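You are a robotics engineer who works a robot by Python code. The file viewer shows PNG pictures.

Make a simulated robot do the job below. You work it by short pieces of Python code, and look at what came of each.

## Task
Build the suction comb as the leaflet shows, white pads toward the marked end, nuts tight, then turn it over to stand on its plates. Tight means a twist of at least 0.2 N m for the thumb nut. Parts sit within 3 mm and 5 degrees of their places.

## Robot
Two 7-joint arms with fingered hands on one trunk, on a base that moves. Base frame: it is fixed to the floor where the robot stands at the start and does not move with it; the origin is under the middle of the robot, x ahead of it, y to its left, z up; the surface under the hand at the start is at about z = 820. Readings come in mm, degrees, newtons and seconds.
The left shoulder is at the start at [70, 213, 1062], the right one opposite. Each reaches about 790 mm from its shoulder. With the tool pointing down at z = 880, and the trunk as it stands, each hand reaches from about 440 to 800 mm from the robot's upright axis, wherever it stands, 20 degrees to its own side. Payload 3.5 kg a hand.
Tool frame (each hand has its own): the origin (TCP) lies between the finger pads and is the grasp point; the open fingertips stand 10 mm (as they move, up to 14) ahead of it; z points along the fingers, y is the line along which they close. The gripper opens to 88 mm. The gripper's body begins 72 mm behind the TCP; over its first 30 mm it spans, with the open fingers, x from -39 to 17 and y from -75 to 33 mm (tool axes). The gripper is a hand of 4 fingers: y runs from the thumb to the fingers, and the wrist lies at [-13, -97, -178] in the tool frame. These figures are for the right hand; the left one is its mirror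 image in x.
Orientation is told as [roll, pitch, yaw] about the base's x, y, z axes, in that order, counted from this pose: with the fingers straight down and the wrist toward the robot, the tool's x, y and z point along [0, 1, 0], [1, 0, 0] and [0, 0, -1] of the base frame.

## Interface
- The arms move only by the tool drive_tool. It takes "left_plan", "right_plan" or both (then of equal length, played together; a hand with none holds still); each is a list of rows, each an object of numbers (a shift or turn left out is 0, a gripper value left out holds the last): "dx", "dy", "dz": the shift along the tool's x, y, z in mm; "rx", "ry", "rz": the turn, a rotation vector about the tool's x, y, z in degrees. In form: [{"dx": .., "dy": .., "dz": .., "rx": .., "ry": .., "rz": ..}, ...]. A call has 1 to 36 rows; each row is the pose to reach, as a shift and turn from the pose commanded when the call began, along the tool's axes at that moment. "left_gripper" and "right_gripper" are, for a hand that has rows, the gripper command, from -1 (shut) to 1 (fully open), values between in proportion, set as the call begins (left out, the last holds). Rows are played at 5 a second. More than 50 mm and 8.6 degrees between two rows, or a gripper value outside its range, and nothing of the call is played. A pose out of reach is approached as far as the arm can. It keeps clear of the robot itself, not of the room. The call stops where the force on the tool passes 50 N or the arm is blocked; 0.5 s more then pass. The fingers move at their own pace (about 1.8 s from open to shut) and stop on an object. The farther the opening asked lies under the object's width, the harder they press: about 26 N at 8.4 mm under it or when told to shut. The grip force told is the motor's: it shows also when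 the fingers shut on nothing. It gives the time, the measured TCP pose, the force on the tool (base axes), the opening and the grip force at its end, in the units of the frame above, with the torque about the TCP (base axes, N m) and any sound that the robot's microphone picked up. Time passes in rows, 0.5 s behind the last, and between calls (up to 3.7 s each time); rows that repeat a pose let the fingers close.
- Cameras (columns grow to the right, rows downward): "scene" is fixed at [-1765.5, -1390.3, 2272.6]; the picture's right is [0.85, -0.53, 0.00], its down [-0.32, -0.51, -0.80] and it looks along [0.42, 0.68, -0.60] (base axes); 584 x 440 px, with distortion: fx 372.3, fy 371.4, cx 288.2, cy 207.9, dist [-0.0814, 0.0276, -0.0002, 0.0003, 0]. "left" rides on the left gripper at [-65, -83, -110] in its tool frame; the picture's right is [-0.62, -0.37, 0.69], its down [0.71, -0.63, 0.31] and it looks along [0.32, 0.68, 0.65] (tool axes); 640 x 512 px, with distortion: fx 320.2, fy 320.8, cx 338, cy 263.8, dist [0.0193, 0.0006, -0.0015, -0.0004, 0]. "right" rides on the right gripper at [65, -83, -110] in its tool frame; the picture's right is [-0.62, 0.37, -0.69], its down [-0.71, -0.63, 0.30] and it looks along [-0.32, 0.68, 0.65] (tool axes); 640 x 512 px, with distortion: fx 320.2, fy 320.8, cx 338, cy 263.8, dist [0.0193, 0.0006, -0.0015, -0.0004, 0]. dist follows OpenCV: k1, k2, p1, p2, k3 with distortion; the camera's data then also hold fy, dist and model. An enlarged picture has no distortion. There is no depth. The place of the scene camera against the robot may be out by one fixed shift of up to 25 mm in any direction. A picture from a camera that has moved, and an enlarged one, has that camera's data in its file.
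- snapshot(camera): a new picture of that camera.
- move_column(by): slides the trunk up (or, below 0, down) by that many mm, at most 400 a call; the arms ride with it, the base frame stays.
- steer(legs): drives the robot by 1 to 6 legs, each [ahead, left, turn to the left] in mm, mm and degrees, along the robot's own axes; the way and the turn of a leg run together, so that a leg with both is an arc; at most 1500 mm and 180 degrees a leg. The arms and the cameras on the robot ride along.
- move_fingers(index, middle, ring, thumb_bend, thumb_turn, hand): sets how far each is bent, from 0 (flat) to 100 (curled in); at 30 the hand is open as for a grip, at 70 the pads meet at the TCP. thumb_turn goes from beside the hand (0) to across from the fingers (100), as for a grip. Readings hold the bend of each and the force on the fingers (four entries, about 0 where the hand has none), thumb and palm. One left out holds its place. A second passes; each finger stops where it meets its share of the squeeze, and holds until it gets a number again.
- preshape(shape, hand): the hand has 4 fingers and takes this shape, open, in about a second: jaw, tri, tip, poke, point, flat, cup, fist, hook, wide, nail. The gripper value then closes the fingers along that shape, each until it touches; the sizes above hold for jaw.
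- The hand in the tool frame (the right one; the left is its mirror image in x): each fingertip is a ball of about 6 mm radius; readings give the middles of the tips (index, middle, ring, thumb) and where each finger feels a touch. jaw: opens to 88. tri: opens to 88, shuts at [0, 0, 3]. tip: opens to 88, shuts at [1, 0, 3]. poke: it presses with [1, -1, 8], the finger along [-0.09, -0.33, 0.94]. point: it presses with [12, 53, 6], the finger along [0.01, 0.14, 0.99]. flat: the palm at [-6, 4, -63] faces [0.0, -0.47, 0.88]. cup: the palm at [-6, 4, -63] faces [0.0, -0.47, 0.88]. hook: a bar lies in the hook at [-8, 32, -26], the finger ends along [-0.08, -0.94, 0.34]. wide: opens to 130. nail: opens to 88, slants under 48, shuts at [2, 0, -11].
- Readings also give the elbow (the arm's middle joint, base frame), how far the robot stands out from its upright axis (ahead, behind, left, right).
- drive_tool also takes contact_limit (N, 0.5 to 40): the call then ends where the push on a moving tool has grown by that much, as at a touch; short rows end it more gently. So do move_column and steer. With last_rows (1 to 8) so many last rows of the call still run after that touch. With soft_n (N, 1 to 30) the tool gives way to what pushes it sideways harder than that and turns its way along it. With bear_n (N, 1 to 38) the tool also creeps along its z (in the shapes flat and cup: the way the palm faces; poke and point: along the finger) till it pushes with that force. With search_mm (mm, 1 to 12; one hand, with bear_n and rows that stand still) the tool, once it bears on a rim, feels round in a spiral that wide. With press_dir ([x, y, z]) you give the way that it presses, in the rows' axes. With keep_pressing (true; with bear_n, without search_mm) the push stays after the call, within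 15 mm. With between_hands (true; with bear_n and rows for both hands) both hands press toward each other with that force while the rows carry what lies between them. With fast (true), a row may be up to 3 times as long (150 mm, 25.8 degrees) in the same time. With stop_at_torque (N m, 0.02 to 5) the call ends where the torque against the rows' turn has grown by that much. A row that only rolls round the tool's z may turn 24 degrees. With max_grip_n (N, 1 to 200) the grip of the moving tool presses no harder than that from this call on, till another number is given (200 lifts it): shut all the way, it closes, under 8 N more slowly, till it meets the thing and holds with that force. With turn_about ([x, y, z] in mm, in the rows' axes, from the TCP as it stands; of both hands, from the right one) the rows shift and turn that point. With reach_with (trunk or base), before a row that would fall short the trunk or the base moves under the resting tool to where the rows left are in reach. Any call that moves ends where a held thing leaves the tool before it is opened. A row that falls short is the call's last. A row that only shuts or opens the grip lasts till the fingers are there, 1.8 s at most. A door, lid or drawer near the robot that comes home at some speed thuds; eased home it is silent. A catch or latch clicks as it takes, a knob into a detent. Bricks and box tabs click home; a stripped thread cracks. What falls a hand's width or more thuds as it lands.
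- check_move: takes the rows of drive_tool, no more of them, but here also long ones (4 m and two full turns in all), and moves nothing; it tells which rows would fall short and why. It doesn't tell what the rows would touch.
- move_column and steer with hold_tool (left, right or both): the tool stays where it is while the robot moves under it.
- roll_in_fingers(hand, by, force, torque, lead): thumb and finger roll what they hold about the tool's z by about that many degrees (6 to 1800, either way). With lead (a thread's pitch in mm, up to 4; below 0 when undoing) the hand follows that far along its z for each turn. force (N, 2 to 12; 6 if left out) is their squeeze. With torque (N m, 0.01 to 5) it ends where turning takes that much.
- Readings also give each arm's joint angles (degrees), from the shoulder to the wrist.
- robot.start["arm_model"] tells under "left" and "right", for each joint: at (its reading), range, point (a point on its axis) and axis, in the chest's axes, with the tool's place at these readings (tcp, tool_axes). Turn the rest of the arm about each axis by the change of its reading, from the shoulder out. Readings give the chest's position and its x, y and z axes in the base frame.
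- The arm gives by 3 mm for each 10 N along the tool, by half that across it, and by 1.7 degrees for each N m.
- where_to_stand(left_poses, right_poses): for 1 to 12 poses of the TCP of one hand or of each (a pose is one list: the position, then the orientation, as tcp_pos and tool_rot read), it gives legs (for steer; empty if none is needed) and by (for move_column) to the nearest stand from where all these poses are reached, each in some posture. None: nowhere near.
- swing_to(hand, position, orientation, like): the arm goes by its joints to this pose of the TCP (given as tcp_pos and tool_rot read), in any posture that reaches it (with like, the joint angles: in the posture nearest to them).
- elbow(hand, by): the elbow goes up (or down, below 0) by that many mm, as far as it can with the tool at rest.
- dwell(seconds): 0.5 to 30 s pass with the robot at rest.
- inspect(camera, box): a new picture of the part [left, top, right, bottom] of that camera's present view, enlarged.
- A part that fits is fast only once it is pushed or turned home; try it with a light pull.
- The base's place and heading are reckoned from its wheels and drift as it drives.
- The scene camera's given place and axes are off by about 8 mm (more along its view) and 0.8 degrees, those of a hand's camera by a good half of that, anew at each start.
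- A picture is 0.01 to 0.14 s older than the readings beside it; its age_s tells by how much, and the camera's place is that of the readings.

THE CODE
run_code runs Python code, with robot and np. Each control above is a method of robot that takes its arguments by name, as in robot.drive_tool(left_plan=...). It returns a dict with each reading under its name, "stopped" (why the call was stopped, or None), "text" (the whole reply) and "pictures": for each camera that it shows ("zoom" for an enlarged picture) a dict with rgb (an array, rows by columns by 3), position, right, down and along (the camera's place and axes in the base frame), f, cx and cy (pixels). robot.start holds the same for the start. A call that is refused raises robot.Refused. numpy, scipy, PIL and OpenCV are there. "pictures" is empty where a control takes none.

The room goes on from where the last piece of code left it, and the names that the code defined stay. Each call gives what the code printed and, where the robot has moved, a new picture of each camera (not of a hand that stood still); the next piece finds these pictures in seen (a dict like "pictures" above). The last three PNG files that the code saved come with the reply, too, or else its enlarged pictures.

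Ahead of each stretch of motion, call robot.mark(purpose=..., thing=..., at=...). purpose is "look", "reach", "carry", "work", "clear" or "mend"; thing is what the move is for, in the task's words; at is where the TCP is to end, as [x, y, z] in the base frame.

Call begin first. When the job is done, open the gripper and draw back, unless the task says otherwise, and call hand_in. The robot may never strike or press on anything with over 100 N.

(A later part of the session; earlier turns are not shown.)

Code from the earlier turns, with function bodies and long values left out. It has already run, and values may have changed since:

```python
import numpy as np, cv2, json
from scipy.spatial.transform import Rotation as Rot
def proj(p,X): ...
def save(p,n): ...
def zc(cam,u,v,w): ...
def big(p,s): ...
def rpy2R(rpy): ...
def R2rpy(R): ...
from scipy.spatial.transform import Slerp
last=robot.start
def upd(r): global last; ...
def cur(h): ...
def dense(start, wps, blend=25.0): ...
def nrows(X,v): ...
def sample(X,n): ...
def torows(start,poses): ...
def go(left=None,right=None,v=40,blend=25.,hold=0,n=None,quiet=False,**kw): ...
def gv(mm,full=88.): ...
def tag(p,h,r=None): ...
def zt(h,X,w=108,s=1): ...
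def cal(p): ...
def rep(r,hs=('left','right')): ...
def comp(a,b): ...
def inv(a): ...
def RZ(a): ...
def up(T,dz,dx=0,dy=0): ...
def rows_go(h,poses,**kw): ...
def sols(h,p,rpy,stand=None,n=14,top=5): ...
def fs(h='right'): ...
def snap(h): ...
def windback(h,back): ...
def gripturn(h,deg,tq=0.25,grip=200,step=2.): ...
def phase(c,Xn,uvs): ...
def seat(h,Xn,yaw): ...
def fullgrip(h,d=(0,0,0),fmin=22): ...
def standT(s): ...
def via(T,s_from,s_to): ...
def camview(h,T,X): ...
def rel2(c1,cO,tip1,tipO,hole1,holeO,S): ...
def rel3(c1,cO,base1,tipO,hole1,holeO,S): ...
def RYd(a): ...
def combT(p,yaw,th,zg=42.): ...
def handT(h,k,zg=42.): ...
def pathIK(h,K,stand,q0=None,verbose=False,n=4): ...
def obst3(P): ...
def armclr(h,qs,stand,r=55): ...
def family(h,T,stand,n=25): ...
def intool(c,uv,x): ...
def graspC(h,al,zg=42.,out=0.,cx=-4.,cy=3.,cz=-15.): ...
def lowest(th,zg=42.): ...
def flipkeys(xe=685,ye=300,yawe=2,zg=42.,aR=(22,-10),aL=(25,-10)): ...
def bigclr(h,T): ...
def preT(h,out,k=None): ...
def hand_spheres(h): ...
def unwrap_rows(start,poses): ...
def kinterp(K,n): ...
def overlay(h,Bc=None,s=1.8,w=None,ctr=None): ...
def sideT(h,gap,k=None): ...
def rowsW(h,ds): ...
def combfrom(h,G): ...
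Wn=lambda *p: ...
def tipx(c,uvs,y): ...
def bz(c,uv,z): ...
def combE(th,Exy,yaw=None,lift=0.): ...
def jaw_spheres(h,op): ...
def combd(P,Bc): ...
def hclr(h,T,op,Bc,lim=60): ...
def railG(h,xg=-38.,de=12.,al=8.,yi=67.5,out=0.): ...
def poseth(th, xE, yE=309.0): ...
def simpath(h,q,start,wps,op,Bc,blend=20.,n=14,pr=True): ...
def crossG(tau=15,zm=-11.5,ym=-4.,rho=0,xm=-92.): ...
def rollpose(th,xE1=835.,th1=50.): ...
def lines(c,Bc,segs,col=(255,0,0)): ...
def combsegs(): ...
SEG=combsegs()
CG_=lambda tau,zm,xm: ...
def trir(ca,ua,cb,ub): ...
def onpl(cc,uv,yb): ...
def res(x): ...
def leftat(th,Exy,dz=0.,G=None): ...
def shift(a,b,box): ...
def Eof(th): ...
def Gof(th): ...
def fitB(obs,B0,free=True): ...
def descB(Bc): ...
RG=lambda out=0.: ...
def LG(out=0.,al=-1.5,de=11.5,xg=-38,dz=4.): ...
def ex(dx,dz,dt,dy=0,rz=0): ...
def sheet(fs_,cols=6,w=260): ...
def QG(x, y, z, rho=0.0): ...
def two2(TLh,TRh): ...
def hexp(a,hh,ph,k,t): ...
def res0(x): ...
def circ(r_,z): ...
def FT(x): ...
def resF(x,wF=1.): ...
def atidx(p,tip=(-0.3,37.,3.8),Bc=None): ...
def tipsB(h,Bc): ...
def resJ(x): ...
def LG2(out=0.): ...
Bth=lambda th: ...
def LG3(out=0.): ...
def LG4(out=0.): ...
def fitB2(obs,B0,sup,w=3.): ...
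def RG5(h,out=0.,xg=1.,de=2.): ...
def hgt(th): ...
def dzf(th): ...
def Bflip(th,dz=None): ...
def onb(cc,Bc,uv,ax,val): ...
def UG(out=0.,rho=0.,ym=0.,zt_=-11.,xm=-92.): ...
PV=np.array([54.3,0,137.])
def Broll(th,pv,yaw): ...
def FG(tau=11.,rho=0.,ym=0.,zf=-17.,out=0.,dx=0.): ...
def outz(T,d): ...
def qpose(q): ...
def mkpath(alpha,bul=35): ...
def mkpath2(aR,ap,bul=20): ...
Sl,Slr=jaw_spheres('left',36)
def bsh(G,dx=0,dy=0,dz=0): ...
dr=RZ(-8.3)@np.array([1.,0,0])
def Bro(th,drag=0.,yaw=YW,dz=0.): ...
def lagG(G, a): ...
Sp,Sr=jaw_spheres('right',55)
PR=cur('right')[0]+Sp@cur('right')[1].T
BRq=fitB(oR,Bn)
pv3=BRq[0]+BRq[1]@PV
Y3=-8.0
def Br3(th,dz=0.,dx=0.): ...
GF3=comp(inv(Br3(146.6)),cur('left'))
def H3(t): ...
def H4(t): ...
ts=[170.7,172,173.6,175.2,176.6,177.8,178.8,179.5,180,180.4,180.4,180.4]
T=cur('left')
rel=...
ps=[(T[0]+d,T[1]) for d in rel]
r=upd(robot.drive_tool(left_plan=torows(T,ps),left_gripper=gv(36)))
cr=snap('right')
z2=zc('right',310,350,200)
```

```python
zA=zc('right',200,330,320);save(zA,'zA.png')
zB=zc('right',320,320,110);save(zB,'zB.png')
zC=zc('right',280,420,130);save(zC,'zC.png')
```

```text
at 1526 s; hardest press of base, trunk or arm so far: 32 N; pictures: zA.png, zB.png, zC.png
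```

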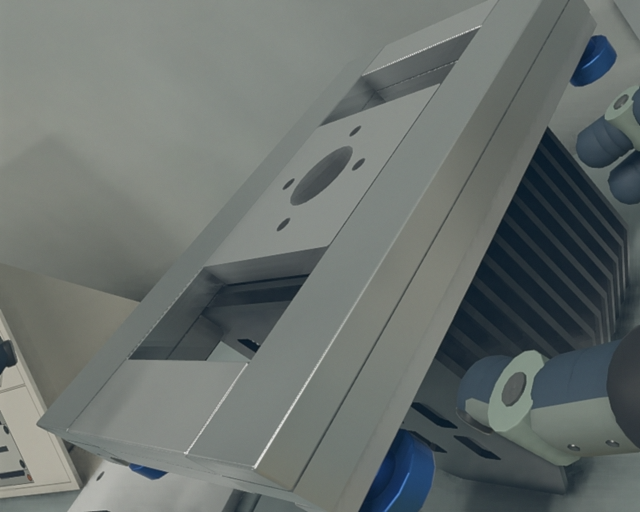

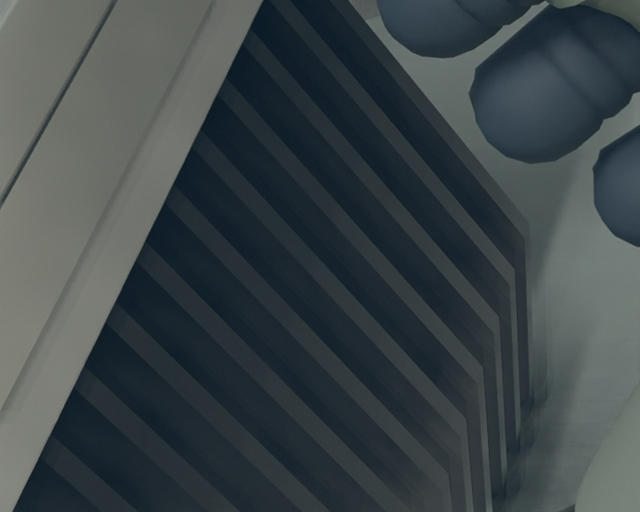

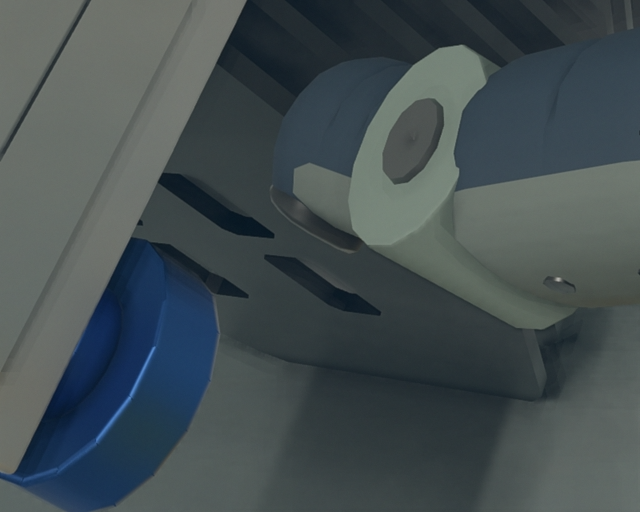

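```python
cA=cal(tag(zA,'right'));cB=cal(tag(zB,'right'));cC=cal(tag(zC,'right'))
oR=[(cA,(104.3,-80,-24.4),(255,468)),(cA,(104.3,-43.5,-24.4),(187,454)),(cA,(104.3,43.5,-24.4),(65,431)),(cA,(104.3,80,-24.4),(37,424)),(cA,(79.6,-43.5,-24.4),(248,362)),(cA,(79.6,43.5,-24.4),(130,360)),(cA,(-79.6,-43.5,-24.4),(481,26)),(cA,(-79.6,43.5,-24.4),(362,76))]
BF=fitB(oR,Br3(180))
print([(BF[0]+BF[1]@np.array(p)).round(1).tolist() for p in [(54.3,-32.5,137),(54.3,32.5,137),(-54.3,-32.5,137),(-54.3,32.5,137)]])
print(proj(cC,BF[0]+BF[1]@[54.3,-32.5,137]))
print(SEG)
```

```text
t64(78.35000000000001), 21), (np.float64(-103.07172770881927), np.float64(78.35000000000001), 21)), ((np.float64(-104.80000000000001), np.float64(71.9), 21), (np.float64(-104.80000000000001), np.float64(71.9), 21)), ((np.float64(-103.07172770881927), np.float64(65.45), 21), (np.float64(-103.07172770881927), np.float64(65.45), 21)), ((np.float64(-98.35000000000001), np.float64(60.72827229118075), 21), (np.float64(-98.35000000000001), np.float64(60.72827229118075), 21)), ((np.float64(-91.9), np.float64(59.00000000000001), 21), (np.float64(-91.9), np.float64(59.00000000000001), 21)), ((np.float64(-85.45), np.float64(60.728272291180744), 21), (np.float64(-85.45), np.float64(60.728272291180744), 21)), ((np.float64(-80.72827229118076), np.float64(65.45), 21), (np.float64(-80.72827229118076), np.float64(65.45), 21)), ((np.float64(104.80000000000001), np.float64(71.9), 21), (np.float64(104.80000000000001), np.float64(71.9), 21)), ((np.float64(103.07172770881927), np.float64(78.35000000000001), 21), (np.float64(103.07172770881927), np.float64(78.35000000000001), 21)), ((np.float64(98.35000000000001), np.float64(83.07172770881927), 21), (np.float64(98.35000000000001), np.float64(83.07172770881927), 21)), ((np.float64(91.9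), np.float64(84.80000000000001), 21), (np.float64(91.9), np.float64(84.80000000000001), 21)), ((np.float64(85.45), np.float64(83.07172770881927), 21), (np.float64(85.45), np.float64(83.07172770881927), 21)), ((np.float64(80.72827229118074), np.float64(78.35000000000001), 21), (np.float64(80.72827229118074), np.float64(78.35000000000001), 21)), ((np.float64(79.0), np.float64(71.9), 21), (np.float64(79.0), np.float64(71.9), 21)), ((np.float64(80.72827229118074), np.float64(65.45), 21), (np.float64(80.72827229118074), np.float64(65.45), 21)), ((np.float64(85.45), np.float64(60.72827229118075), 21), (np.float64(85.45), np.float64(60.72827229118075), 21)), ((np.float64(91.9), np.float64(59.00000000000001), 21), (np.float64(91.9), np.float64(59.00000000000001), 21)), ((np.float64(98.35000000000001), np.float64(60.728272291180744), 21), (np.float64(98.35000000000001), np.float64(60.728272291180744), 21)), ((np.float64(103.07172770881925), np.float64(65.45), 21), (np.float64(103.07172770881925), np.float64(65.45), 21)), ((np.float64(-79.0), np.float64(-71.9), 21), (np.float64(-79.0), np.float64(-71.9), 21)), ((np.float64(-80.72827229118074), np.float64(-65.45), 21), (np.float64(-80.72827229118074), np.float64(-65.45), 21)), ((np.float64(-85.45), np.float64(-60.728272291180744), 21), (np.float64(-85.45), np.float64(-60.728272291180744), 21)), ((np.float64(-91.9), np.float64(-59.00000000000001), 21), (np.float64(-91.9), np.float64(-59.00000000000001), 21)), ((np.float64(-98.35000000000001), np.float64(-60.728272291180744), 21), (np.float64(-98.35000000000001), np.float64(-60.728272291180744), 21)), ((np.float64(-103.07172770881927), np.float64(-65.45), 21), (np.float64(-103.07172770881927), np.float64(-65.45), 21)), ((np.float64(-104.80000000000001), np.float64(-71.9), 21), (np.float64(-104.80000000000001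), np.float64(-71.9), 21)), ((np.float64(-103.07172770881927), np.float64(-78.35000000000001), 21), (np.float64(-103.07172770881927), np.float64(-78.35000000000001), 21)), ((np.float64(-98.35000000000001), np.float64(-83.07172770881925), 21), (np.float64(-98.35000000000001), np.float64(-83.07172770881925), 21)), ((np.float64(-91.9), np.float64(-84.80000000000001), 21), (np.float64(-91.9), np.float64(-84.80000000000001), 21)), ((np.float64(-85.45), np.float64(-83.07172770881927), 21), (np.float64(-85.45), np.float64(-83.07172770881927), 21)), ((np.float64(-80.72827229118076), np.float64(-78.35000000000001), 21), (np.float64(-80.72827229118076), np.float64(-78.35000000000001), 21)), ((np.float64(104.80000000000001), np.float64(-71.9), 21), (np.float64(104.80000000000001), np.float64(-71.9), 21)), ((np.float64(103.07172770881927), np.float64(-65.45), 21), (np.float64(103.07172770881927), np.float64(-65.45), 21)), ((np.float64(98.35000000000001), np.float64(-60.728272291180744), 21), (np.float64(98.35000000000001), np.float64(-60.728272291180744), 21)), ((np.float64(91.9), np.float64(-59.00000000000001), 21), (np.float64(91.9), np.float64(-59.00000000000001), 21)), ((np.float64(85.45), np.float64(-60.728272291180744), 21), (np.float64(85.45), np.float64(-60.728272291180744), 21)), ((np.float64(80.72827229118074), np.float64(-65.45), 21), (np.float64(80.72827229118074), np.float64(-65.45), 21)), ((np.float64(79.0), np.float64(-71.9), 21), (np.float64(79.0), np.float64(-71.9), 21)), ((np.float64(80.72827229118074), np.float64(-78.35000000000001), 21), (np.float64(80.72827229118074), np.float64(-78.35000000000001), 21)), ((np.float64(85.45), np.float64(-83.07172770881925), 21), (np.float64(85.45), np.float64(-83.07172770881925), 21)), ((np.float64(91.9), np.float64(-84.80000000000001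), 21), (np.float64(91.9), np.float64(-84.80000000000001), 21)), ((np.float64(98.35000000000001), np.float64(-83.07172770881927), 21), (np.float64(98.35000000000001), np.float64(-83.07172770881927), 21)), ((np.float64(103.07172770881925), np.float64(-78.35000000000001), 21), (np.float64(103.07172770881925), np.float64(-78.35000000000001), 21)), ((np.float64(-84.9), np.float64(0.0), 25), (np.float64(-84.9), np.float64(0.0), 25)), ((np.float64(-85.83782217350894), np.float64(3.4999999999999996), 25), (np.float64(-85.83782217350894), np.float64(3.4999999999999996), 25)), ((np.float64(-88.4), np.float64(6.06217782649107), 25), (np.float64(-88.4), np.float64(6.06217782649107), 25)), ((np.float64(-91.9), np.float64(7.0), 25), (np.float64(-91.9), np.float64(7.0), 25)), ((np.float64(-95.4), np.float64(6.062177826491071), 25), (np.float64(-95.4), np.float64(6.062177826491071), 25)), ((np.float64(-97.96217782649107), np.float64(3.4999999999999996), 25), (np.float64(-97.96217782649107), np.float64(3.4999999999999996), 25)), ((np.float64(-98.9), np.float64(8.572527594031472e-16), 25), (np.float64(-98.9), np.float64(8.572527594031472e-16), 25)), ((np.float64(-97.96217782649107), np.float64(-3.500000000000001), 25), (np.float64(-97.96217782649107), np.float64(-3.500000000000001), 25)), ((np.float64(-95.4), np.float64(-6.062177826491069), 25), (np.float64(-95.4), np.float64(-6.062177826491069), 25)), ((np.float64(-91.9), np.float64(-7.0), 25), (np.float64(-91.9), np.float64(-7.0), 25)), ((np.float64(-88.4), np.float64(-6.06217782649107), 25), (np.float64(-88.4), np.float64(-6.06217782649107), 25)), ((np.float64(-85.83782217350894), np.float64(-3.500000000000003), 25), (np.float64(-85.83782217350894), np.float64(-3.500000000000003), 25)), ((np.float64(98.9), np.float64(0.0), 25), (np.float64(98.9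), np.float64(0.0), 25)), ((np.float64(97.96217782649107), np.float64(3.4999999999999996), 25), (np.float64(97.96217782649107), np.float64(3.4999999999999996), 25)), ((np.float64(95.4), np.float64(6.06217782649107), 25), (np.float64(95.4), np.float64(6.06217782649107), 25)), ((np.float64(91.9), np.float64(7.0), 25), (np.float64(91.9), np.float64(7.0), 25)), ((np.float64(88.4), np.float64(6.062177826491071), 25), (np.float64(88.4), np.float64(6.062177826491071), 25)), ((np.float64(85.83782217350894), np.float64(3.4999999999999996), 25), (np.float64(85.83782217350894), np.float64(3.4999999999999996), 25)), ((np.float64(84.9), np.float64(8.572527594031472e-16), 25), (np.float64(84.9), np.float64(8.572527594031472e-16), 25)), ((np.float64(85.83782217350894), np.float64(-3.500000000000001), 25), (np.float64(85.83782217350894), np.float64(-3.500000000000001), 25)), ((np.float64(88.4), np.float64(-6.062177826491069), 25), (np.float64(88.4), np.float64(-6.062177826491069), 25)), ((np.float64(91.9), np.float64(-7.0), 25), (np.float64(91.9), np.float64(-7.0), 25)), ((np.float64(95.4), np.float64(-6.06217782649107), 25), (np.float64(95.4), np.float64(-6.06217782649107), 25)), ((np.float64(97.96217782649107), np.float64(-3.500000000000003), 25), (np.float64(97.96217782649107), np.float64(-3.500000000000003), 25))]
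at 1526 s; hardest press of base, trunk or arm so far: 32 N; pictures: none, as the robot has not moved
```

```python
BF=fitB(oR,Br3(180))
print([(BF[0]+BF[1]@np.array(p)).round(1).tolist() for p in [(54.3,-32.5,137),(54.3,32.5,137),(-54.3,-32.5,137),(-54.3,32.5,137)]])
print(proj(cC,BF[0]+BF[1]@[54.3,-32.5,137]))
print([tuple(np.round(a,1).tolist()) for a,b in SEG if abs(abs(a[0])-54.3)<1])
```

```text
res mrad [ 2.5 -0.4 -3.7 -0.8  6.9 -0.4 -2.1  0.1 -0.6  0.9 -4.5  1.6 -0.7  0.7
  2.4 -1.5]
centre [855.3 315.1 957.2] theta 180.1 yaw -6.3 roll 0.0 edge [[742.9, 246.9, 981.7], [760.3, 406.0, 981.8]]
[[797.6, 288.8, 820.2], [804.6, 353.4, 820.3], [905.5, 277.0, 820.1], [912.6, 341.6, 820.1]]
[534.89 407.09]
[(-54.3, -62.5, 0.0), (-54.3, -62.5, 89.0), (-54.3, 62.5, 0.0), (-54.3, 62.5, 89.0), (-54.3, -32.5, 137.0), (54.3, -62.5, 0.0), (54.3, -62.5, 89.0), (54.3, 62.5, 0.0), (54.3, 62.5, 89.0), (54.3, -32.5, 137.0)]
at 1526 s; hardest press of base, trunk or arm so far: 32 N; pictures: none, as the robot has not moved
```

```python
pp=BF[0]+BF[1]@[-90,0,-24.4];print(pp)
fdir=np.array([0.09,-0.33,0.94]);fdir/=np.linalg.norm(fdir);ftip=np.array([-1,-1,8.])
def pokeR(yaw):
    R0=rpy2R([0,0,yaw]);a=R0@fdir;b=np.array([0,0,-1.]);w=np.cross(a,b);return Rot.from_rotvec(w/np.linalg.norm(w)*np.arccos(a@b)).as_matrix()@R0
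for yaw in (-20,0,20):
    R=pokeR(yaw);T=(pp+[0,0,14]-R@ftip,R);print(yaw,T[0].round(),R2rpy(R).round());S=sols('left',T[0],R2rpy(R),n=16,top=2)
R=pokeR(0);TP=(pp+[0,0,14]-R@ftip,R)
qa=np.array(last['left_joint angles']);qb=sols('left',TP[0]+[0,0,25],R2rpy(R),n=16,top=1)[0]
for s in np.linspace(0,1,9):
    T=qpose(qa+(qb-qa)*s);print(round(s,2),T[0].round(),R2rpy(T[1]).round(),hclr('left',T,20,BF,60))
```

```text
[944.78 305.28 981.45]
-20 [ 944.  307. 1003.] [ -5. -19. -19.]
    57 [ 96.  34.  68.  73.  21.   9. -65.] [ 581.  533. 1235.]
    50 [ 81.  36.  97.  71.  32.  16. -82.] [ 576.  540. 1181.]
0 [ 943.  307. 1003.] [ -5. -19.   1.]
    47 [ 90.  31.  83.  76.  37.  34. -55.] [ 589.  517. 1212.]
    46 [107.  23.  50.  77.  28.  24. -31.] [ 593.  483. 1282.]
20 [ 943.  306. 1003.] [ -5. -19.  21.]
    31 [ 72.  22. 116.  70.  46.  66. -62.] [ 593.  474. 1141.]
    28 [ 87.  20.  91.  67.  56.  51. -35.] [ 605.  464. 1204.]
    44 [ 93.  31.  84.  77.  40.  33. -52.] [ 589.  517. 1227.]
0.0 [ 725.  332. 1033.] [  6.  -0. 171.] {'rail': (59.0, 15), 'cross': (43.8, 15)}
0.12 [741. 316. 987.] [ 19.  11. 146.] {'rail': (17.8, 15), 'bar': (47.1, 15), 'cross': (-0.1, 15), 'stack': (48.0, 15), 'nut': (48.1, 15), 'fit': (27.5, 15)}
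0.25 [756. 290. 953.] [ 23.  27. 122.] {'rail': (-11.7, 16), 'bar': (9.3, 15), 'cross': (-8.4, 3), 'stack': (23.8, 16), 'nut': (7.9, 15), 'fit': (-0.5, 2)}
0.38 [772. 262. 934.] [15. 41. 93.] {'rail': (-12.2, 16), 'bar': (-5.8, 16), 'cross': (-21.2, 14), 'stack': (3.6, 4), 'nut': (-2.1, 15), 'fit': (-5.3, 13)}
0.5 [795. 239. 929.] [-6. 44. 57.] {'rail': (-13.2, 17), 'bar': (0.9, 16), 'cross': (10.1, 19), 'stack': (-22.3, 3), 'nut': (17.5, 16), 'fit': (26.2, 14)}
0.62 [825. 226. 936.] [-23.  33.  28.] {'rail': (-13.1, 4), 'bar': (-1.2, 2), 'cross': (39.3, 19), 'stack': (-25.0, 12), 'nut': (40.4, 16)}
0.75 [864. 230. 956.] [-26.  15.  13.] {'rail': (-17.4, 7), 'bar': (-7.3, 6), 'cross': (26.9, 8), 'stack': (-16.8, 11), 'nut': (31.4, 2), 'fit': (51.1, 13)}
0.88 [906. 256. 987.] [-19.  -4.   6.] {'rail': (-5.2, 5), 'bar': (21.6, 15), 'cross': (1.7, 11), 'stack': (20.8, 15), 'nut': (32.2, 0), 'fit': (31.5, 10)}
1.0 [ 943.  307. 1028.] [ -5. -19.   1.] {'rail': (46.2, 10), 'cross': (33.6, 15), 'fit': (58.5, 15)}
at 1526 s; hardest press of base, trunk or arm so far: 32 N; pictures: none, as the robot has not moved
```

```python
R=pokeR(-10);TP=(pp+[0,0,14]-R@ftip,R);Ta=cur('left')
qb=sols('left',TP[0]+[0,0,25],R2rpy(R),n=16,top=1)[0]
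def mk3(aR,lift,ay):
    w=Rot.from_matrix(Ta[1].T@TP[1]).as_rotvec(degrees=True);n=np.linalg.norm(w)
    if w[2]<0: w=w*(n-360)/n
    W=[]
    for s in (0.14,0.28,0.42,0.56,0.7,0.85):
        Rc=Ta[1]@Rot.from_rotvec(w*s,degrees=True).as_matrix();Tj=qpose(qa+(qb-qa)*s)
        Rr=Slerp([0,1],Rot.from_matrix([Rc,Tj[1]]))(aR).as_matrix()
        p=Ta[0]+(up(TP,22)[0]-Ta[0])*s**1.3+[0,0,lift*np.sin(np.pi*s)];p[1]+=(Tj[0][1]-p[1])*ay
        W.append((p,Rr))
    return W+[up(TP,22),TP]
for aR,lift,ay in ((0.8,22,0.4),(0.55,15,0.2)):
    W=mk3(aR,lift,ay);simpath('left',qa,Ta,W,30,BF,n=10)
    X=dense(Ta,W,20);n_=nrows(X,42);ps=sample(X,n_);print(n_,robot.check_move(left_plan=unwrap_rows(Ta,ps))['text'])
    print(min((np.linalg.norm((p[0]+Sl@p[1].T)[:,None]-PR[None],axis=2)-Slr[:,None]-Sr[None]).min() for p in ps))
```

```text
49 [ 90.  35.  88.  76.  35.  25. -66.] [ 581.  534. 1215.]
   [ 741.  326. 1032.] [ 15.   6. 153.] [121  -7  10  63  44 -92 119] 15 0.0 {}
   [ 753.  317. 1038.] [ 20.  15. 136.] [123  -6  12  65  40 -86 104] 16 0.0 {}
   [ 769.  307. 1042.] [ 21.  26. 118.] [125  -4  14  66  37 -78  88] 18 0.0 {}
   [ 787.  297. 1045.] [15. 35. 96.] [126  -1  19  68  36 -68  71] 20 0.0 {}
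   [ 806.  288. 1047.] [ 3. 40. 71.] [126   4  24  70  35 -57  55] 24 0.0 {}
   [ 828.  280. 1047.] [-13.  37.  44.] [126   9  29  73  33 -44  38] 29 0.0 {}
   [ 853.  276. 1045.] [-23.  25.  23.] [125  14  33  76  30 -28  21] 35 0.0 {}
   [ 881.  279. 1040.] [-24.   9.   9.] [122  18  36  79  25 -13   3] 39 0.0 {}
   [ 914.  290. 1033.] [-17.  -7.  -1.] [119  21  37  80  19   2 -16] 43 0.0 {}
   [ 943.  307. 1003.] [ -5. -19.  -9.] [112  21  36  78  12  15 -32] 44 0.0 {}
left len 1130 {'cross': (11.4, 15, 1.0), 'rail': (27.9, 10, 1.0), 'stack': (34.4, 15, 1.0), 'fit': (35.3, 15, 1.0)}
30 every row is in reach
left fingertips at the last pose, as now bent (base frame): [[966.0, 299.0, 1008.0], [968.0, 312.0, 1007.0], [970.0, 326.0, 1007.0], [921.0, 311.0, 992.0]]
104.55422954361109
   [ 741.  329. 1031.] [ 11.   5. 153.] [120 -10   8  63  44 -92 121] 13 0.0 {}
   [ 754.  323. 1034.] [ 14.  11. 135.] [123 -11   8  65  41 -85 106] 12 0.0 {}
   [ 771.  317. 1038.] [ 14.  18. 116.] [125 -10  11  67  41 -76  90] 13 0.0 {}
   [ 789.  311. 1040.] [ 8. 24. 96.] [127  -6  18  70  45 -62  72] 15 0.0 {}
   [ 809.  305. 1041.] [-1. 26. 74.] [128  -1  25  74  46 -47  57] 19 0.0 {}
   [ 830.  300. 1041.] [-10.  24.  52.] [128   6  31  79  45 -31  42] 26 0.0 {}
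   [ 854.  297. 1039.] [-17.  15.  33.] [126  12  35  83  41 -15  26] 32 0.0 {}
   [ 882.  297. 1035.] [-19.   3.  17.] [123  18  38  84  35  -1   7] 38 0.0 {}
   [ 914.  300. 1030.] [-14. -10.   3.] [119  22  39  83  25   9 -15] 43 0.0 {}
   [ 943.  307. 1003.] [ -5. -19.  -9.] [111  22  38  78  13  15 -34] 45 0.0 {}
left len 1058 {'cross': (11.4, 15, 1.0), 'rail': (27.9, 10, 1.0), 'stack': (34.4, 15, 1.0), 'fit': (35.3, 15, 1.0)}
28 every row is in reach
left fingertips at the last pose, as now bent (base frame): [[966.0, 299.0, 1008.0], [968.0, 312.0, 1007.0], [970.0, 326.0, 1007.0], [921.0, 311.0, 992.0]]
112.34071122944641
at 1526 s; hardest press of base, trunk or arm so far: 32 N; pictures: scene
```

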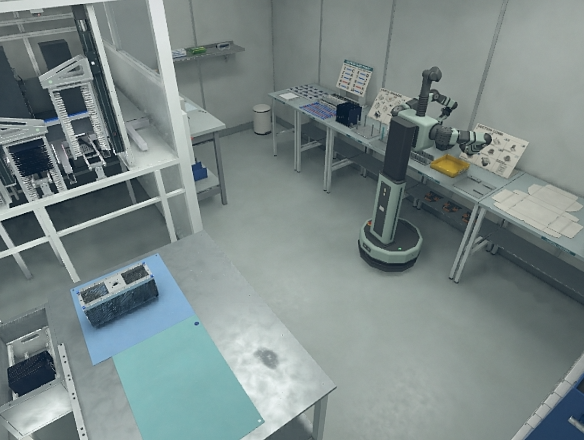

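```python
robot.mark(purpose='reach',thing='suction comb',at=(TP[0]-[0,0,14]).round().tolist())
r=upd(robot.preshape(shape='poke',hand='left'));fs('left')
Ta=cur('left');W=mk3(0.65,18,0.25)
X=dense(Ta,W,20);ps=sample(X,nrows(X,42))
r=upd(robot.drive_tool(left_plan=unwrap_rows(Ta,ps)));rep(r,['left']);fs('left');print(tipsB('left',BF))
cl=snap('left');save(lines(big(cal(tag(cl,'left')),1.5),BF,SEG),'l.png')
z1=zt('left',BF[0]+BF[1]@[-85,0,10],160);save(z1,'z1.png')
```

```text
t 1527.4 [67.0, 91.0, 92.0, 100.0, 93.0] [[-1.3, 5.6, 3.8], [7.2, -1.7, -37.5], [21.5, -5.4, -43.0], [-10.0, 2.2, -32.2]] 0.0 0.1 [0.0, 0.1, 0.1, 0.0, 0.1, 0.0]
t 1533.6 stopped: None 
  left [943.1, 307.4, 1003.2] [-5.5, -18.9, -9.1] F [-0.3, -0.6, 0.5] T [0.0, 0.02, -0.01] op 0.0 gf 0.1 q [120, -7, -8, 80, -14, 16, 6]
  >> ['hardest press of base, trunk or arm so far: 32 N']
  t 1533.6 [71.0, 93.0, 95.0, 100.0, 100.0] [[-1.8, 1.3, 2.6], [6.6, -3.1, -40.3], [21.4, -5.9, -46.2], [-5.0, -2.2, -34.3]] 0.0 0.1 [0.0, 0.0, 0.0, 0.0, 0.1, 0.1]
[[-90.0, -0.2, -44.3], [-72.8, 13.2, -82.5], [-69.5, 28.6, -85.8], [-74.7, 0.9, -78.2]]
at 1534 s; hardest press of base, trunk or arm so far: 32 N; pictures: scene, left, l.png, z1.png
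```

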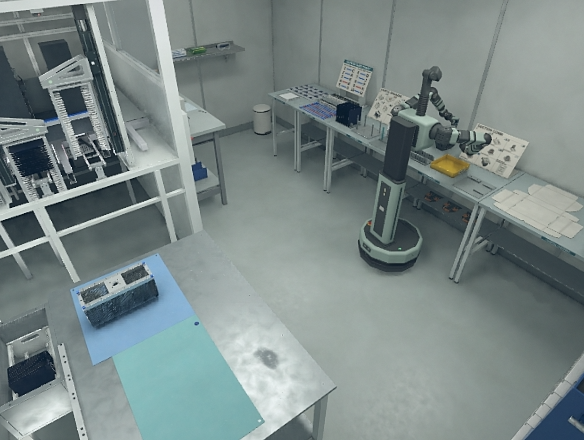

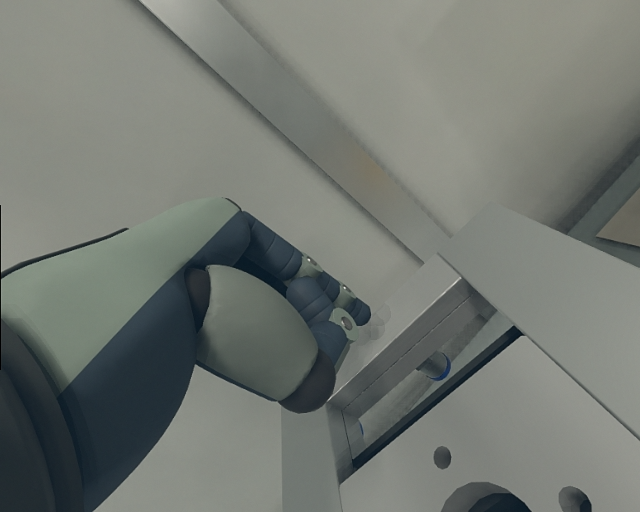

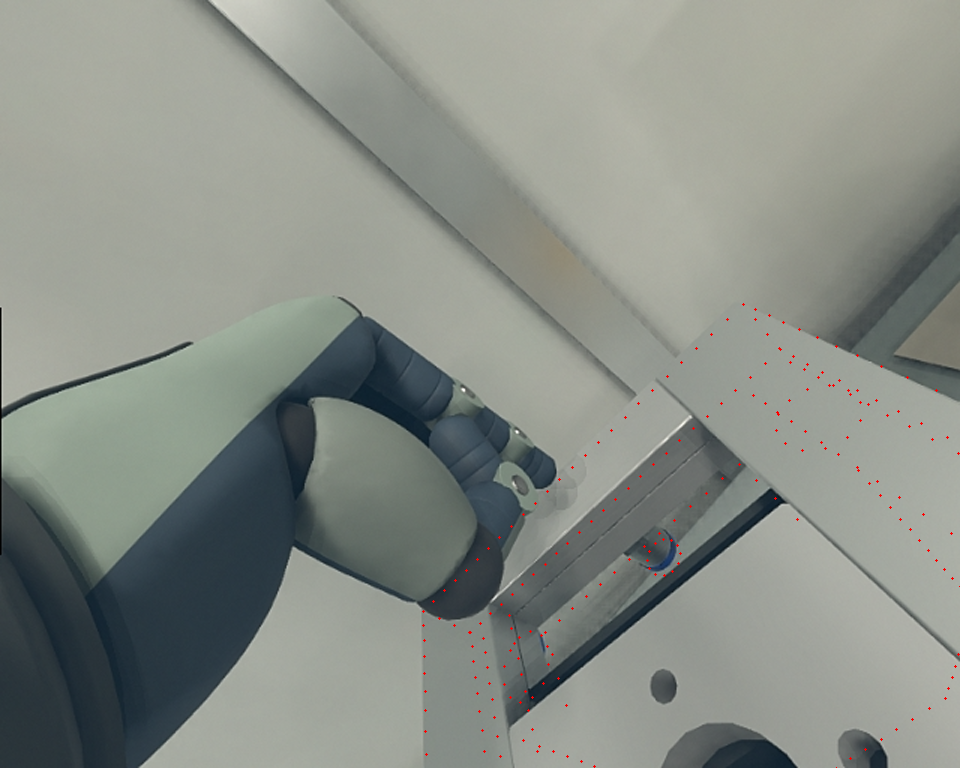

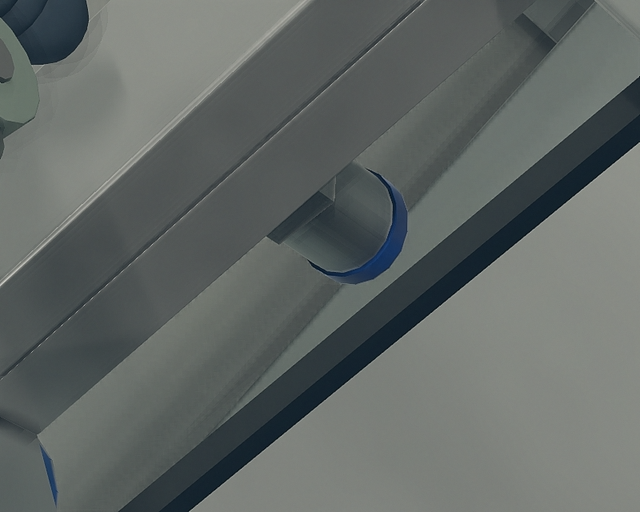

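```python
zpre=zc('right',320,320,110)
robot.mark(purpose='work',thing='suction comb',at=(TP[0]-[0,0,14]).round().tolist())
T=cur('left')
r=rows_go('left',[up(T,-d) for d in (4,8,11,13,14.5,16,17.3,18.5,19.6,20.6,21.5,22.3,23)],contact_limit=15);fs('left');print(tipsB('left',BF))
zpost=zc('right',320,320,110)
save(np.hstack([zpre['rgb'],zpost['rgb']]),'z2.png')
```

```text
t 1536.7 stopped: None 
  left [944.1, 307.8, 988.0] [-5.5, -19.8, -9.0] F [-1.6, 1.5, 12.9] T [0.0, -0.02, 0.02] op 0.0 gf 0.1 q [118, -6, -8, 78, -14, 18, 5]
  >> ['hardest press of base, trunk or arm so far: 32 N']
  t 1536.7 [71.0, 93.0, 95.0, 100.0, 100.0] [[-1.6, -0.6, 1.9], [6.6, -3.1, -40.3], [21.4, -5.9, -46.2], [-5.2, -3.4, -34.3]] 0.0 0.1 [12.5, 0.0, 0.1, 0.0, 0.0, 0.0]
[[-89.0, 0.7, -29.1], [-73.2, 13.7, -67.0], [-69.8, 29.1, -70.2], [-74.0, 1.3, -62.4]]
at 1537 s; hardest press of base, trunk or arm so far: 32 N; pictures: scene, left, z2.png
```

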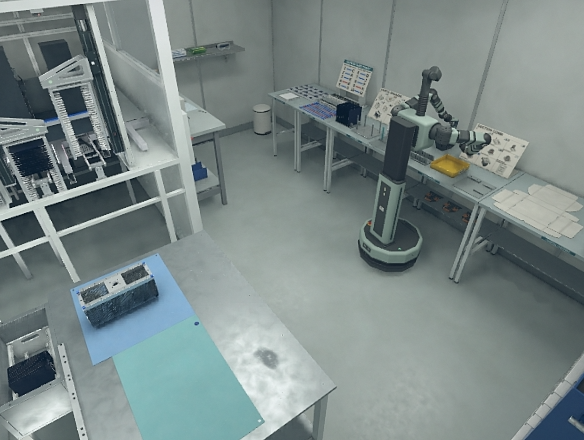

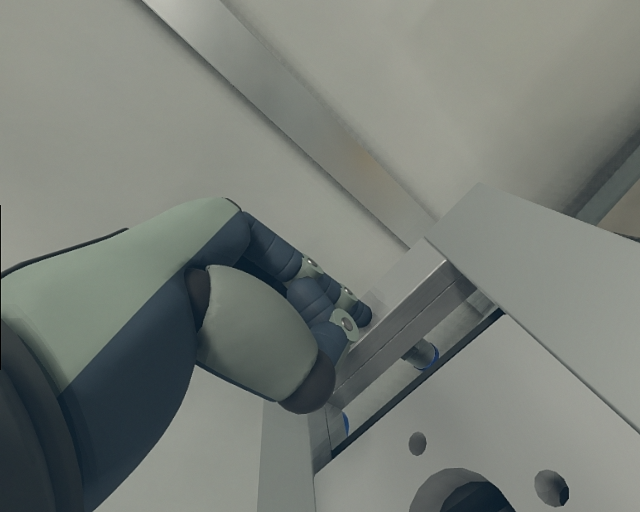

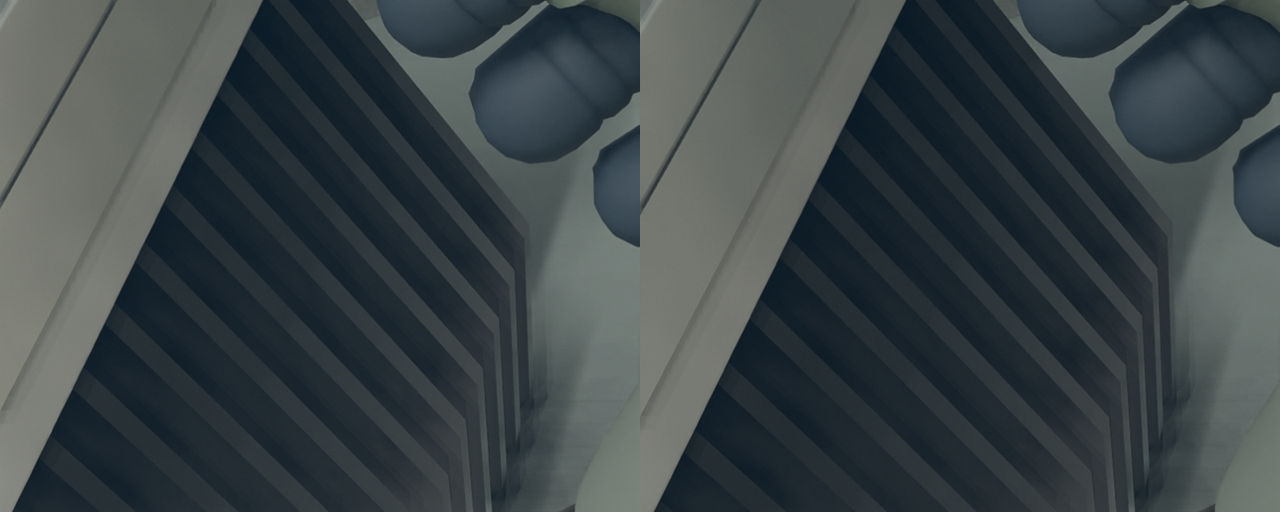

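```python
base=cal(tag(snap('right'),'right'));baseL=cal(tag(snap('left'),'left'))
def camat(b,T):
    q=dict(b);q['tp'],q['tR']=T;return cal(q)
ptsB=np.array([BF[0]+BF[1]@np.array(p) for p in [(x,y,z) for x in(-52.8,0,52.8) for y,z in((-62.5,20),(-62.5,89),(-32.5,137))]+[(91.9,0,25),(-91.9,-71.9,21)]])
print(base['position'])
best=[]
for roll in (45,60,75):
  for pitch in (-10,5,20):
    for yaw in (-45,-30,-15):
      for p in [(760,110,960),(740,100,940),(760,80,930),(730,130,950)]:
        T=(np.array(p,float),rpy2R([roll,pitch,yaw]));c=camat(base,T);uv=proj(c,ptsB)
        m=min(uv[:,0].min()-5,uv[:,1].min()-5,507-uv[:,1].max(),np.maximum(262-uv[:,0],205-uv[:,1]).min())
        cl_=min(v[0] for v in hclr('right',T,80,BF,400).values())
        if m>0 and cl_>35: best.append((round(c['position'][2]),roll,pitch,yaw,p,round(m),cl_,c['position'].round().tolist()))
best.sort()
for b in best[:12]: print(b)
```

```text
[ 707.13   93.44 1065.58]
(1006, 75, -10, -15, (760, 80, 930), 7, 36.1, [646.0, 20.0, 1006.0])
(1026, 75, -10, -30, (730, 130, 950), 10, 50.2, [604.0, 102.0, 1026.0])
(1028, 75, 5, -15, (760, 80, 930), 20, 50.2, [668.0, 14.0, 1028.0])
(1038, 75, 5, -30, (740, 100, 940), 6, 54.8, [634.0, 60.0, 1038.0])
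(1043, 75, 20, -15, (760, 80, 930), 23, 49.4, [695.0, 7.0, 1043.0])
(1048, 75, 5, -30, (730, 130, 950), 7, 62.7, [624.0, 90.0, 1048.0])
(1053, 75, 20, -30, (740, 100, 940), 31, 44.3, [658.0, 47.0, 1053.0])
(1053, 75, 20, -15, (740, 100, 940), 3, 51.0, [675.0, 27.0, 1053.0])
(1057, 60, 5, -15, (740, 100, 940), 6, 67.1, [656.0, 60.0, 1057.0])
(1058, 75, 5, -30, (760, 110, 960), 4, 75.3, [654.0, 70.0, 1058.0])
(1063, 75, 20, -30, (730, 130, 950), 7, 49.8, [648.0, 77.0, 1063.0])
(1067, 60, 5, -15, (730, 130, 950), 1, 69.5, [646.0, 90.0, 1067.0])
at 1537 s; hardest press of base, trunk or arm so far: 32 N; pictures: none, as the robot has not moved
```

```python
T=cur('left')
r=rows_go('left',[up(T,-1.5),up(T,-3),up(T,-3.5)],contact_limit=6)
T=cur('left')
TL=(np.array([740,385,1065.]),rpy2R([-5,-19,-22]));TR=(np.array([740,100,965.]),rpy2R([78,5,-28]))
robot.mark(purpose='clear',thing='suction comb',at=TL[0].tolist())
r=go(left=[up(T,60,-4),TL],right=[TR],v=30,blend=20,right_gripper=1)
r=upd(robot.preshape(shape='jaw',hand='left'));rep(r)
cr=snap('right');save(big(cr,1.5),'r.png')
z2=zt('right',BF[0]+BF[1]@[0,-50,70],200);save(z2,'z2.png')
```

```text
t 1538.2 stopped: stopped in row 3 (left hand): the force on the tool changed by as much as was asked; the commanded pose now lies on the row's line, as far along as the tool got 
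  left [944.5, 306.8, 988.4] [-5.3, -19.7, -9.1] F [-1.0, -0.2, 2.2] T [-0.03, 0.01, 0.0] op 0.0 gf 0.0 q [118, -6, -8, 78, -13, 18, 5]
  >> ['hardest press of base, trunk or arm so far: 32 N']
t 1541.9 stopped: None 
  left [740.8, 388.3, 1067.1] [-5.4, -18.6, -21.4] F [-0.9, -0.5, -0.2] T [-0.02, -0.01, 0.0] op 0.0 gf 0.0 q [149, 8, -25, 129, -46, 20, -41]
  right [740.6, 100.6, 963.9] [78.0, 4.9, -28.0] F [0.2, -0.3, 0.7] T [0.01, 0.07, 0.03] op 81.9 gf 0.0 q [82, 42, 39, 115, -56, 36, -27]
  >> ['hardest press of base, trunk or arm so far: 32 N']
t 1543.2 stopped: None 
  left [740.7, 388.2, 1067.0] [-5.4, -18.6, -21.4] F [-0.2, -0.3, -0.9] T [0.02, 0.03, -0.01] op 79.1 gf 0.0 q [149, 8, -25, 129, -46, 20, -41]
  right [739.8, 100.5, 965.1] [78.0, 4.9, -28.0] F [-0.5, 0.2, -0.3] T [-0.02, -0.01, -0.02] op 81.9 gf 0.1 q [82, 42, 39, 115, -56, 36, -27]
  >> ['hardest press of base, trunk or arm so far: 32 N']
at 1546 s; hardest press of base, trunk or arm so far: 32 N; pictures: scene, right, left, r.png, z2.png
```

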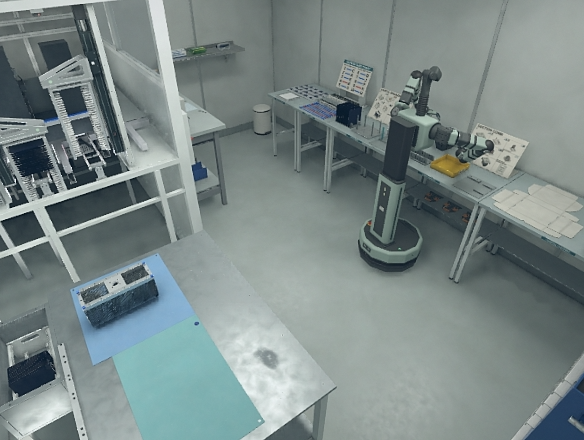

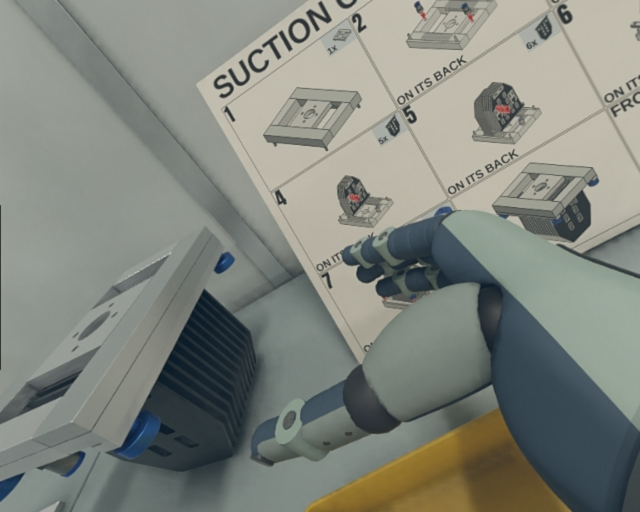

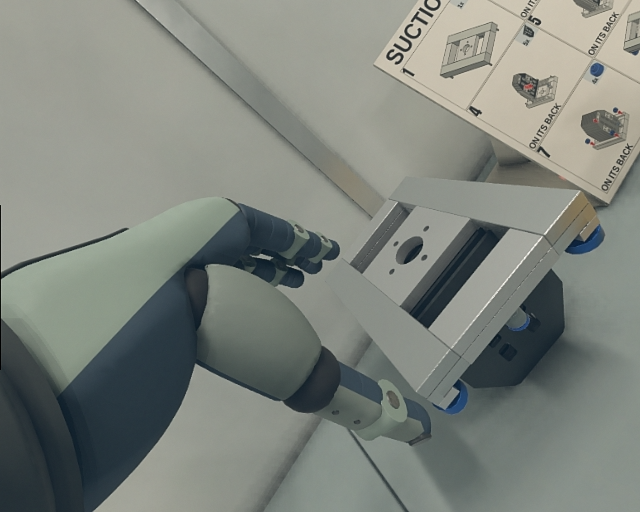

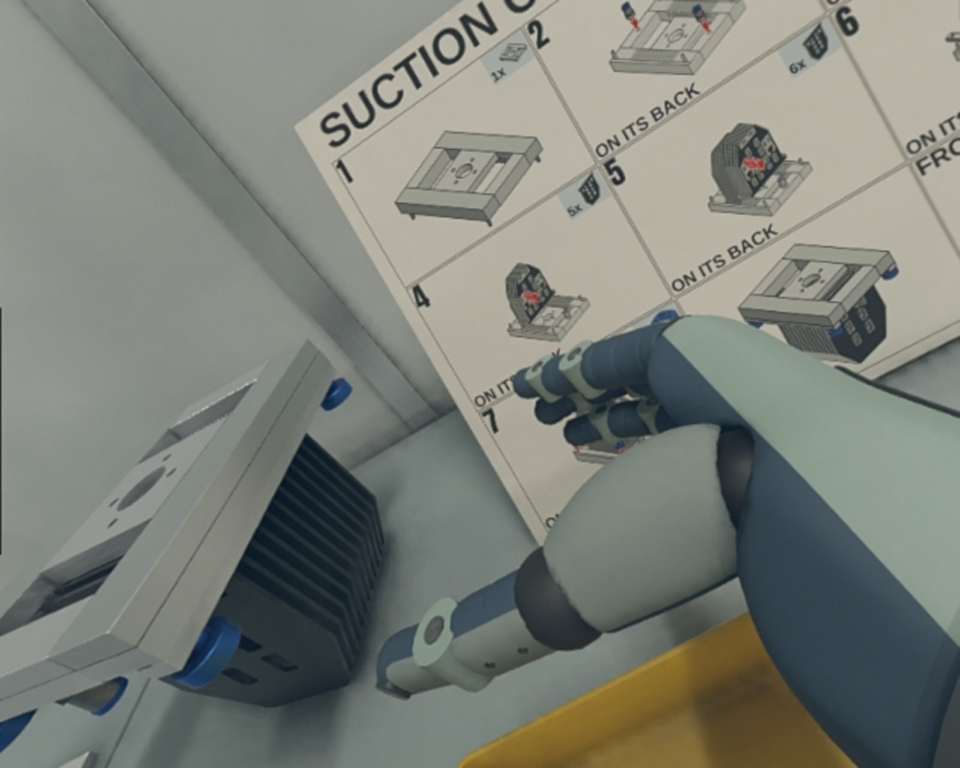

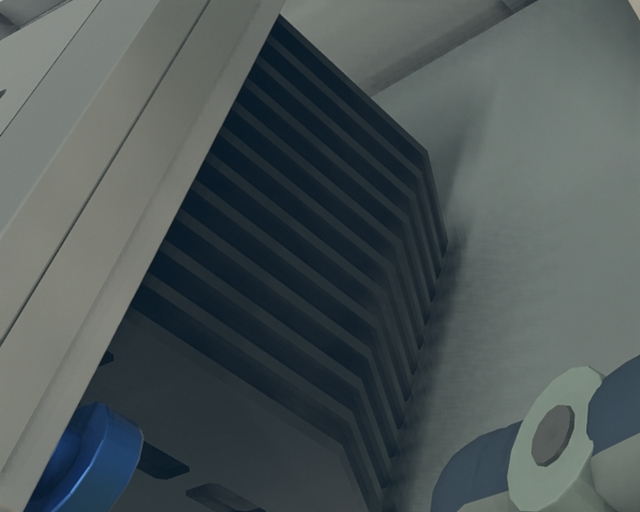

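```python
def enh(im,g=2.6): return np.clip(im.astype(float)*g,0,255).astype(np.uint8)
zP=cal(zt('right',BF[0]+BF[1]@[0,-50,95],150));zP2=big(zP,1.5);im=enh(zP2['rgb']).copy()
for x in np.linspace(-52.8,52.8,12):
    for y,z in((-62.5,89),(-32.5,137)):
        u,v=proj(zP2,BF[0]+BF[1]@[x,y,z]);cv2.circle(im,(int(u),int(v)),2,(255,0,0),-1)
save(im,'zP.png')
zF=zc('right',85,445,170);zG=zc('left',520,315,240);save(np.hstack([enh(zF['rgb'],1.4),enh(zG['rgb'],1.3)]),'zF.png')
zL=zc('right',545,195,150);save(zL,'zL.png')
```

```text
at 1551 s; hardest press of base, trunk or arm so far: 32 N; pictures: zP.png, zF.png, zL.png
```

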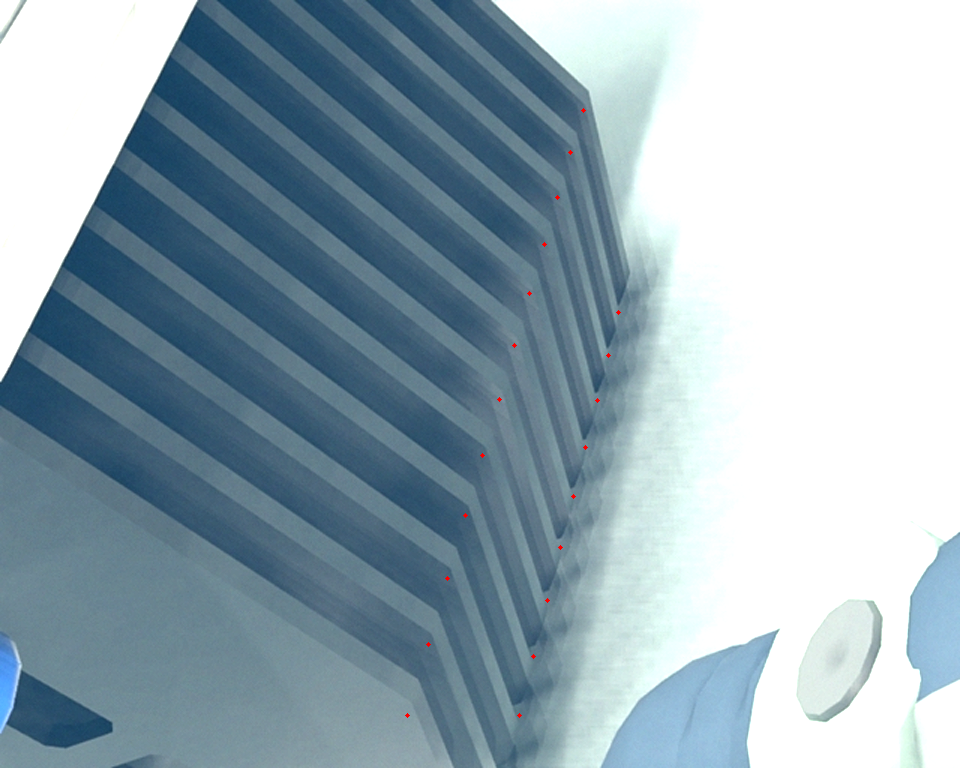

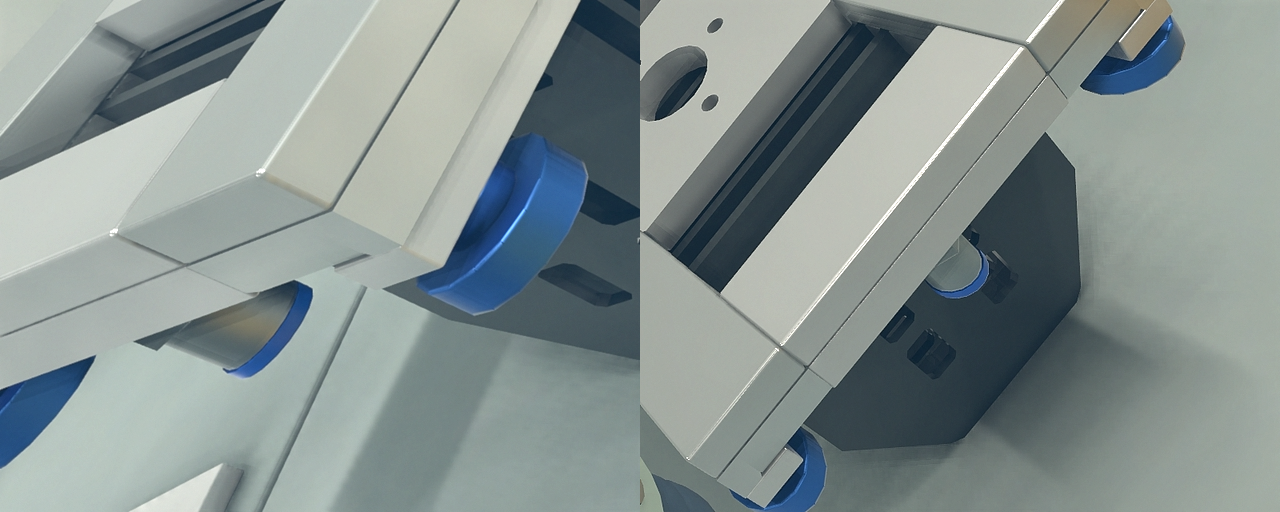

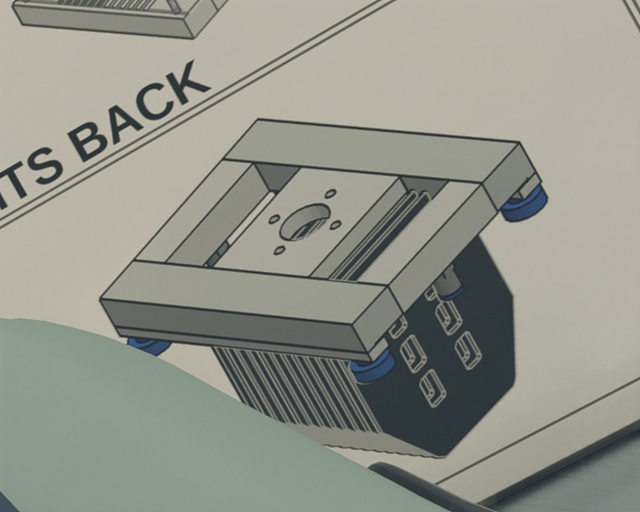

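Request:
hand_in()

```text
Handed in.
```

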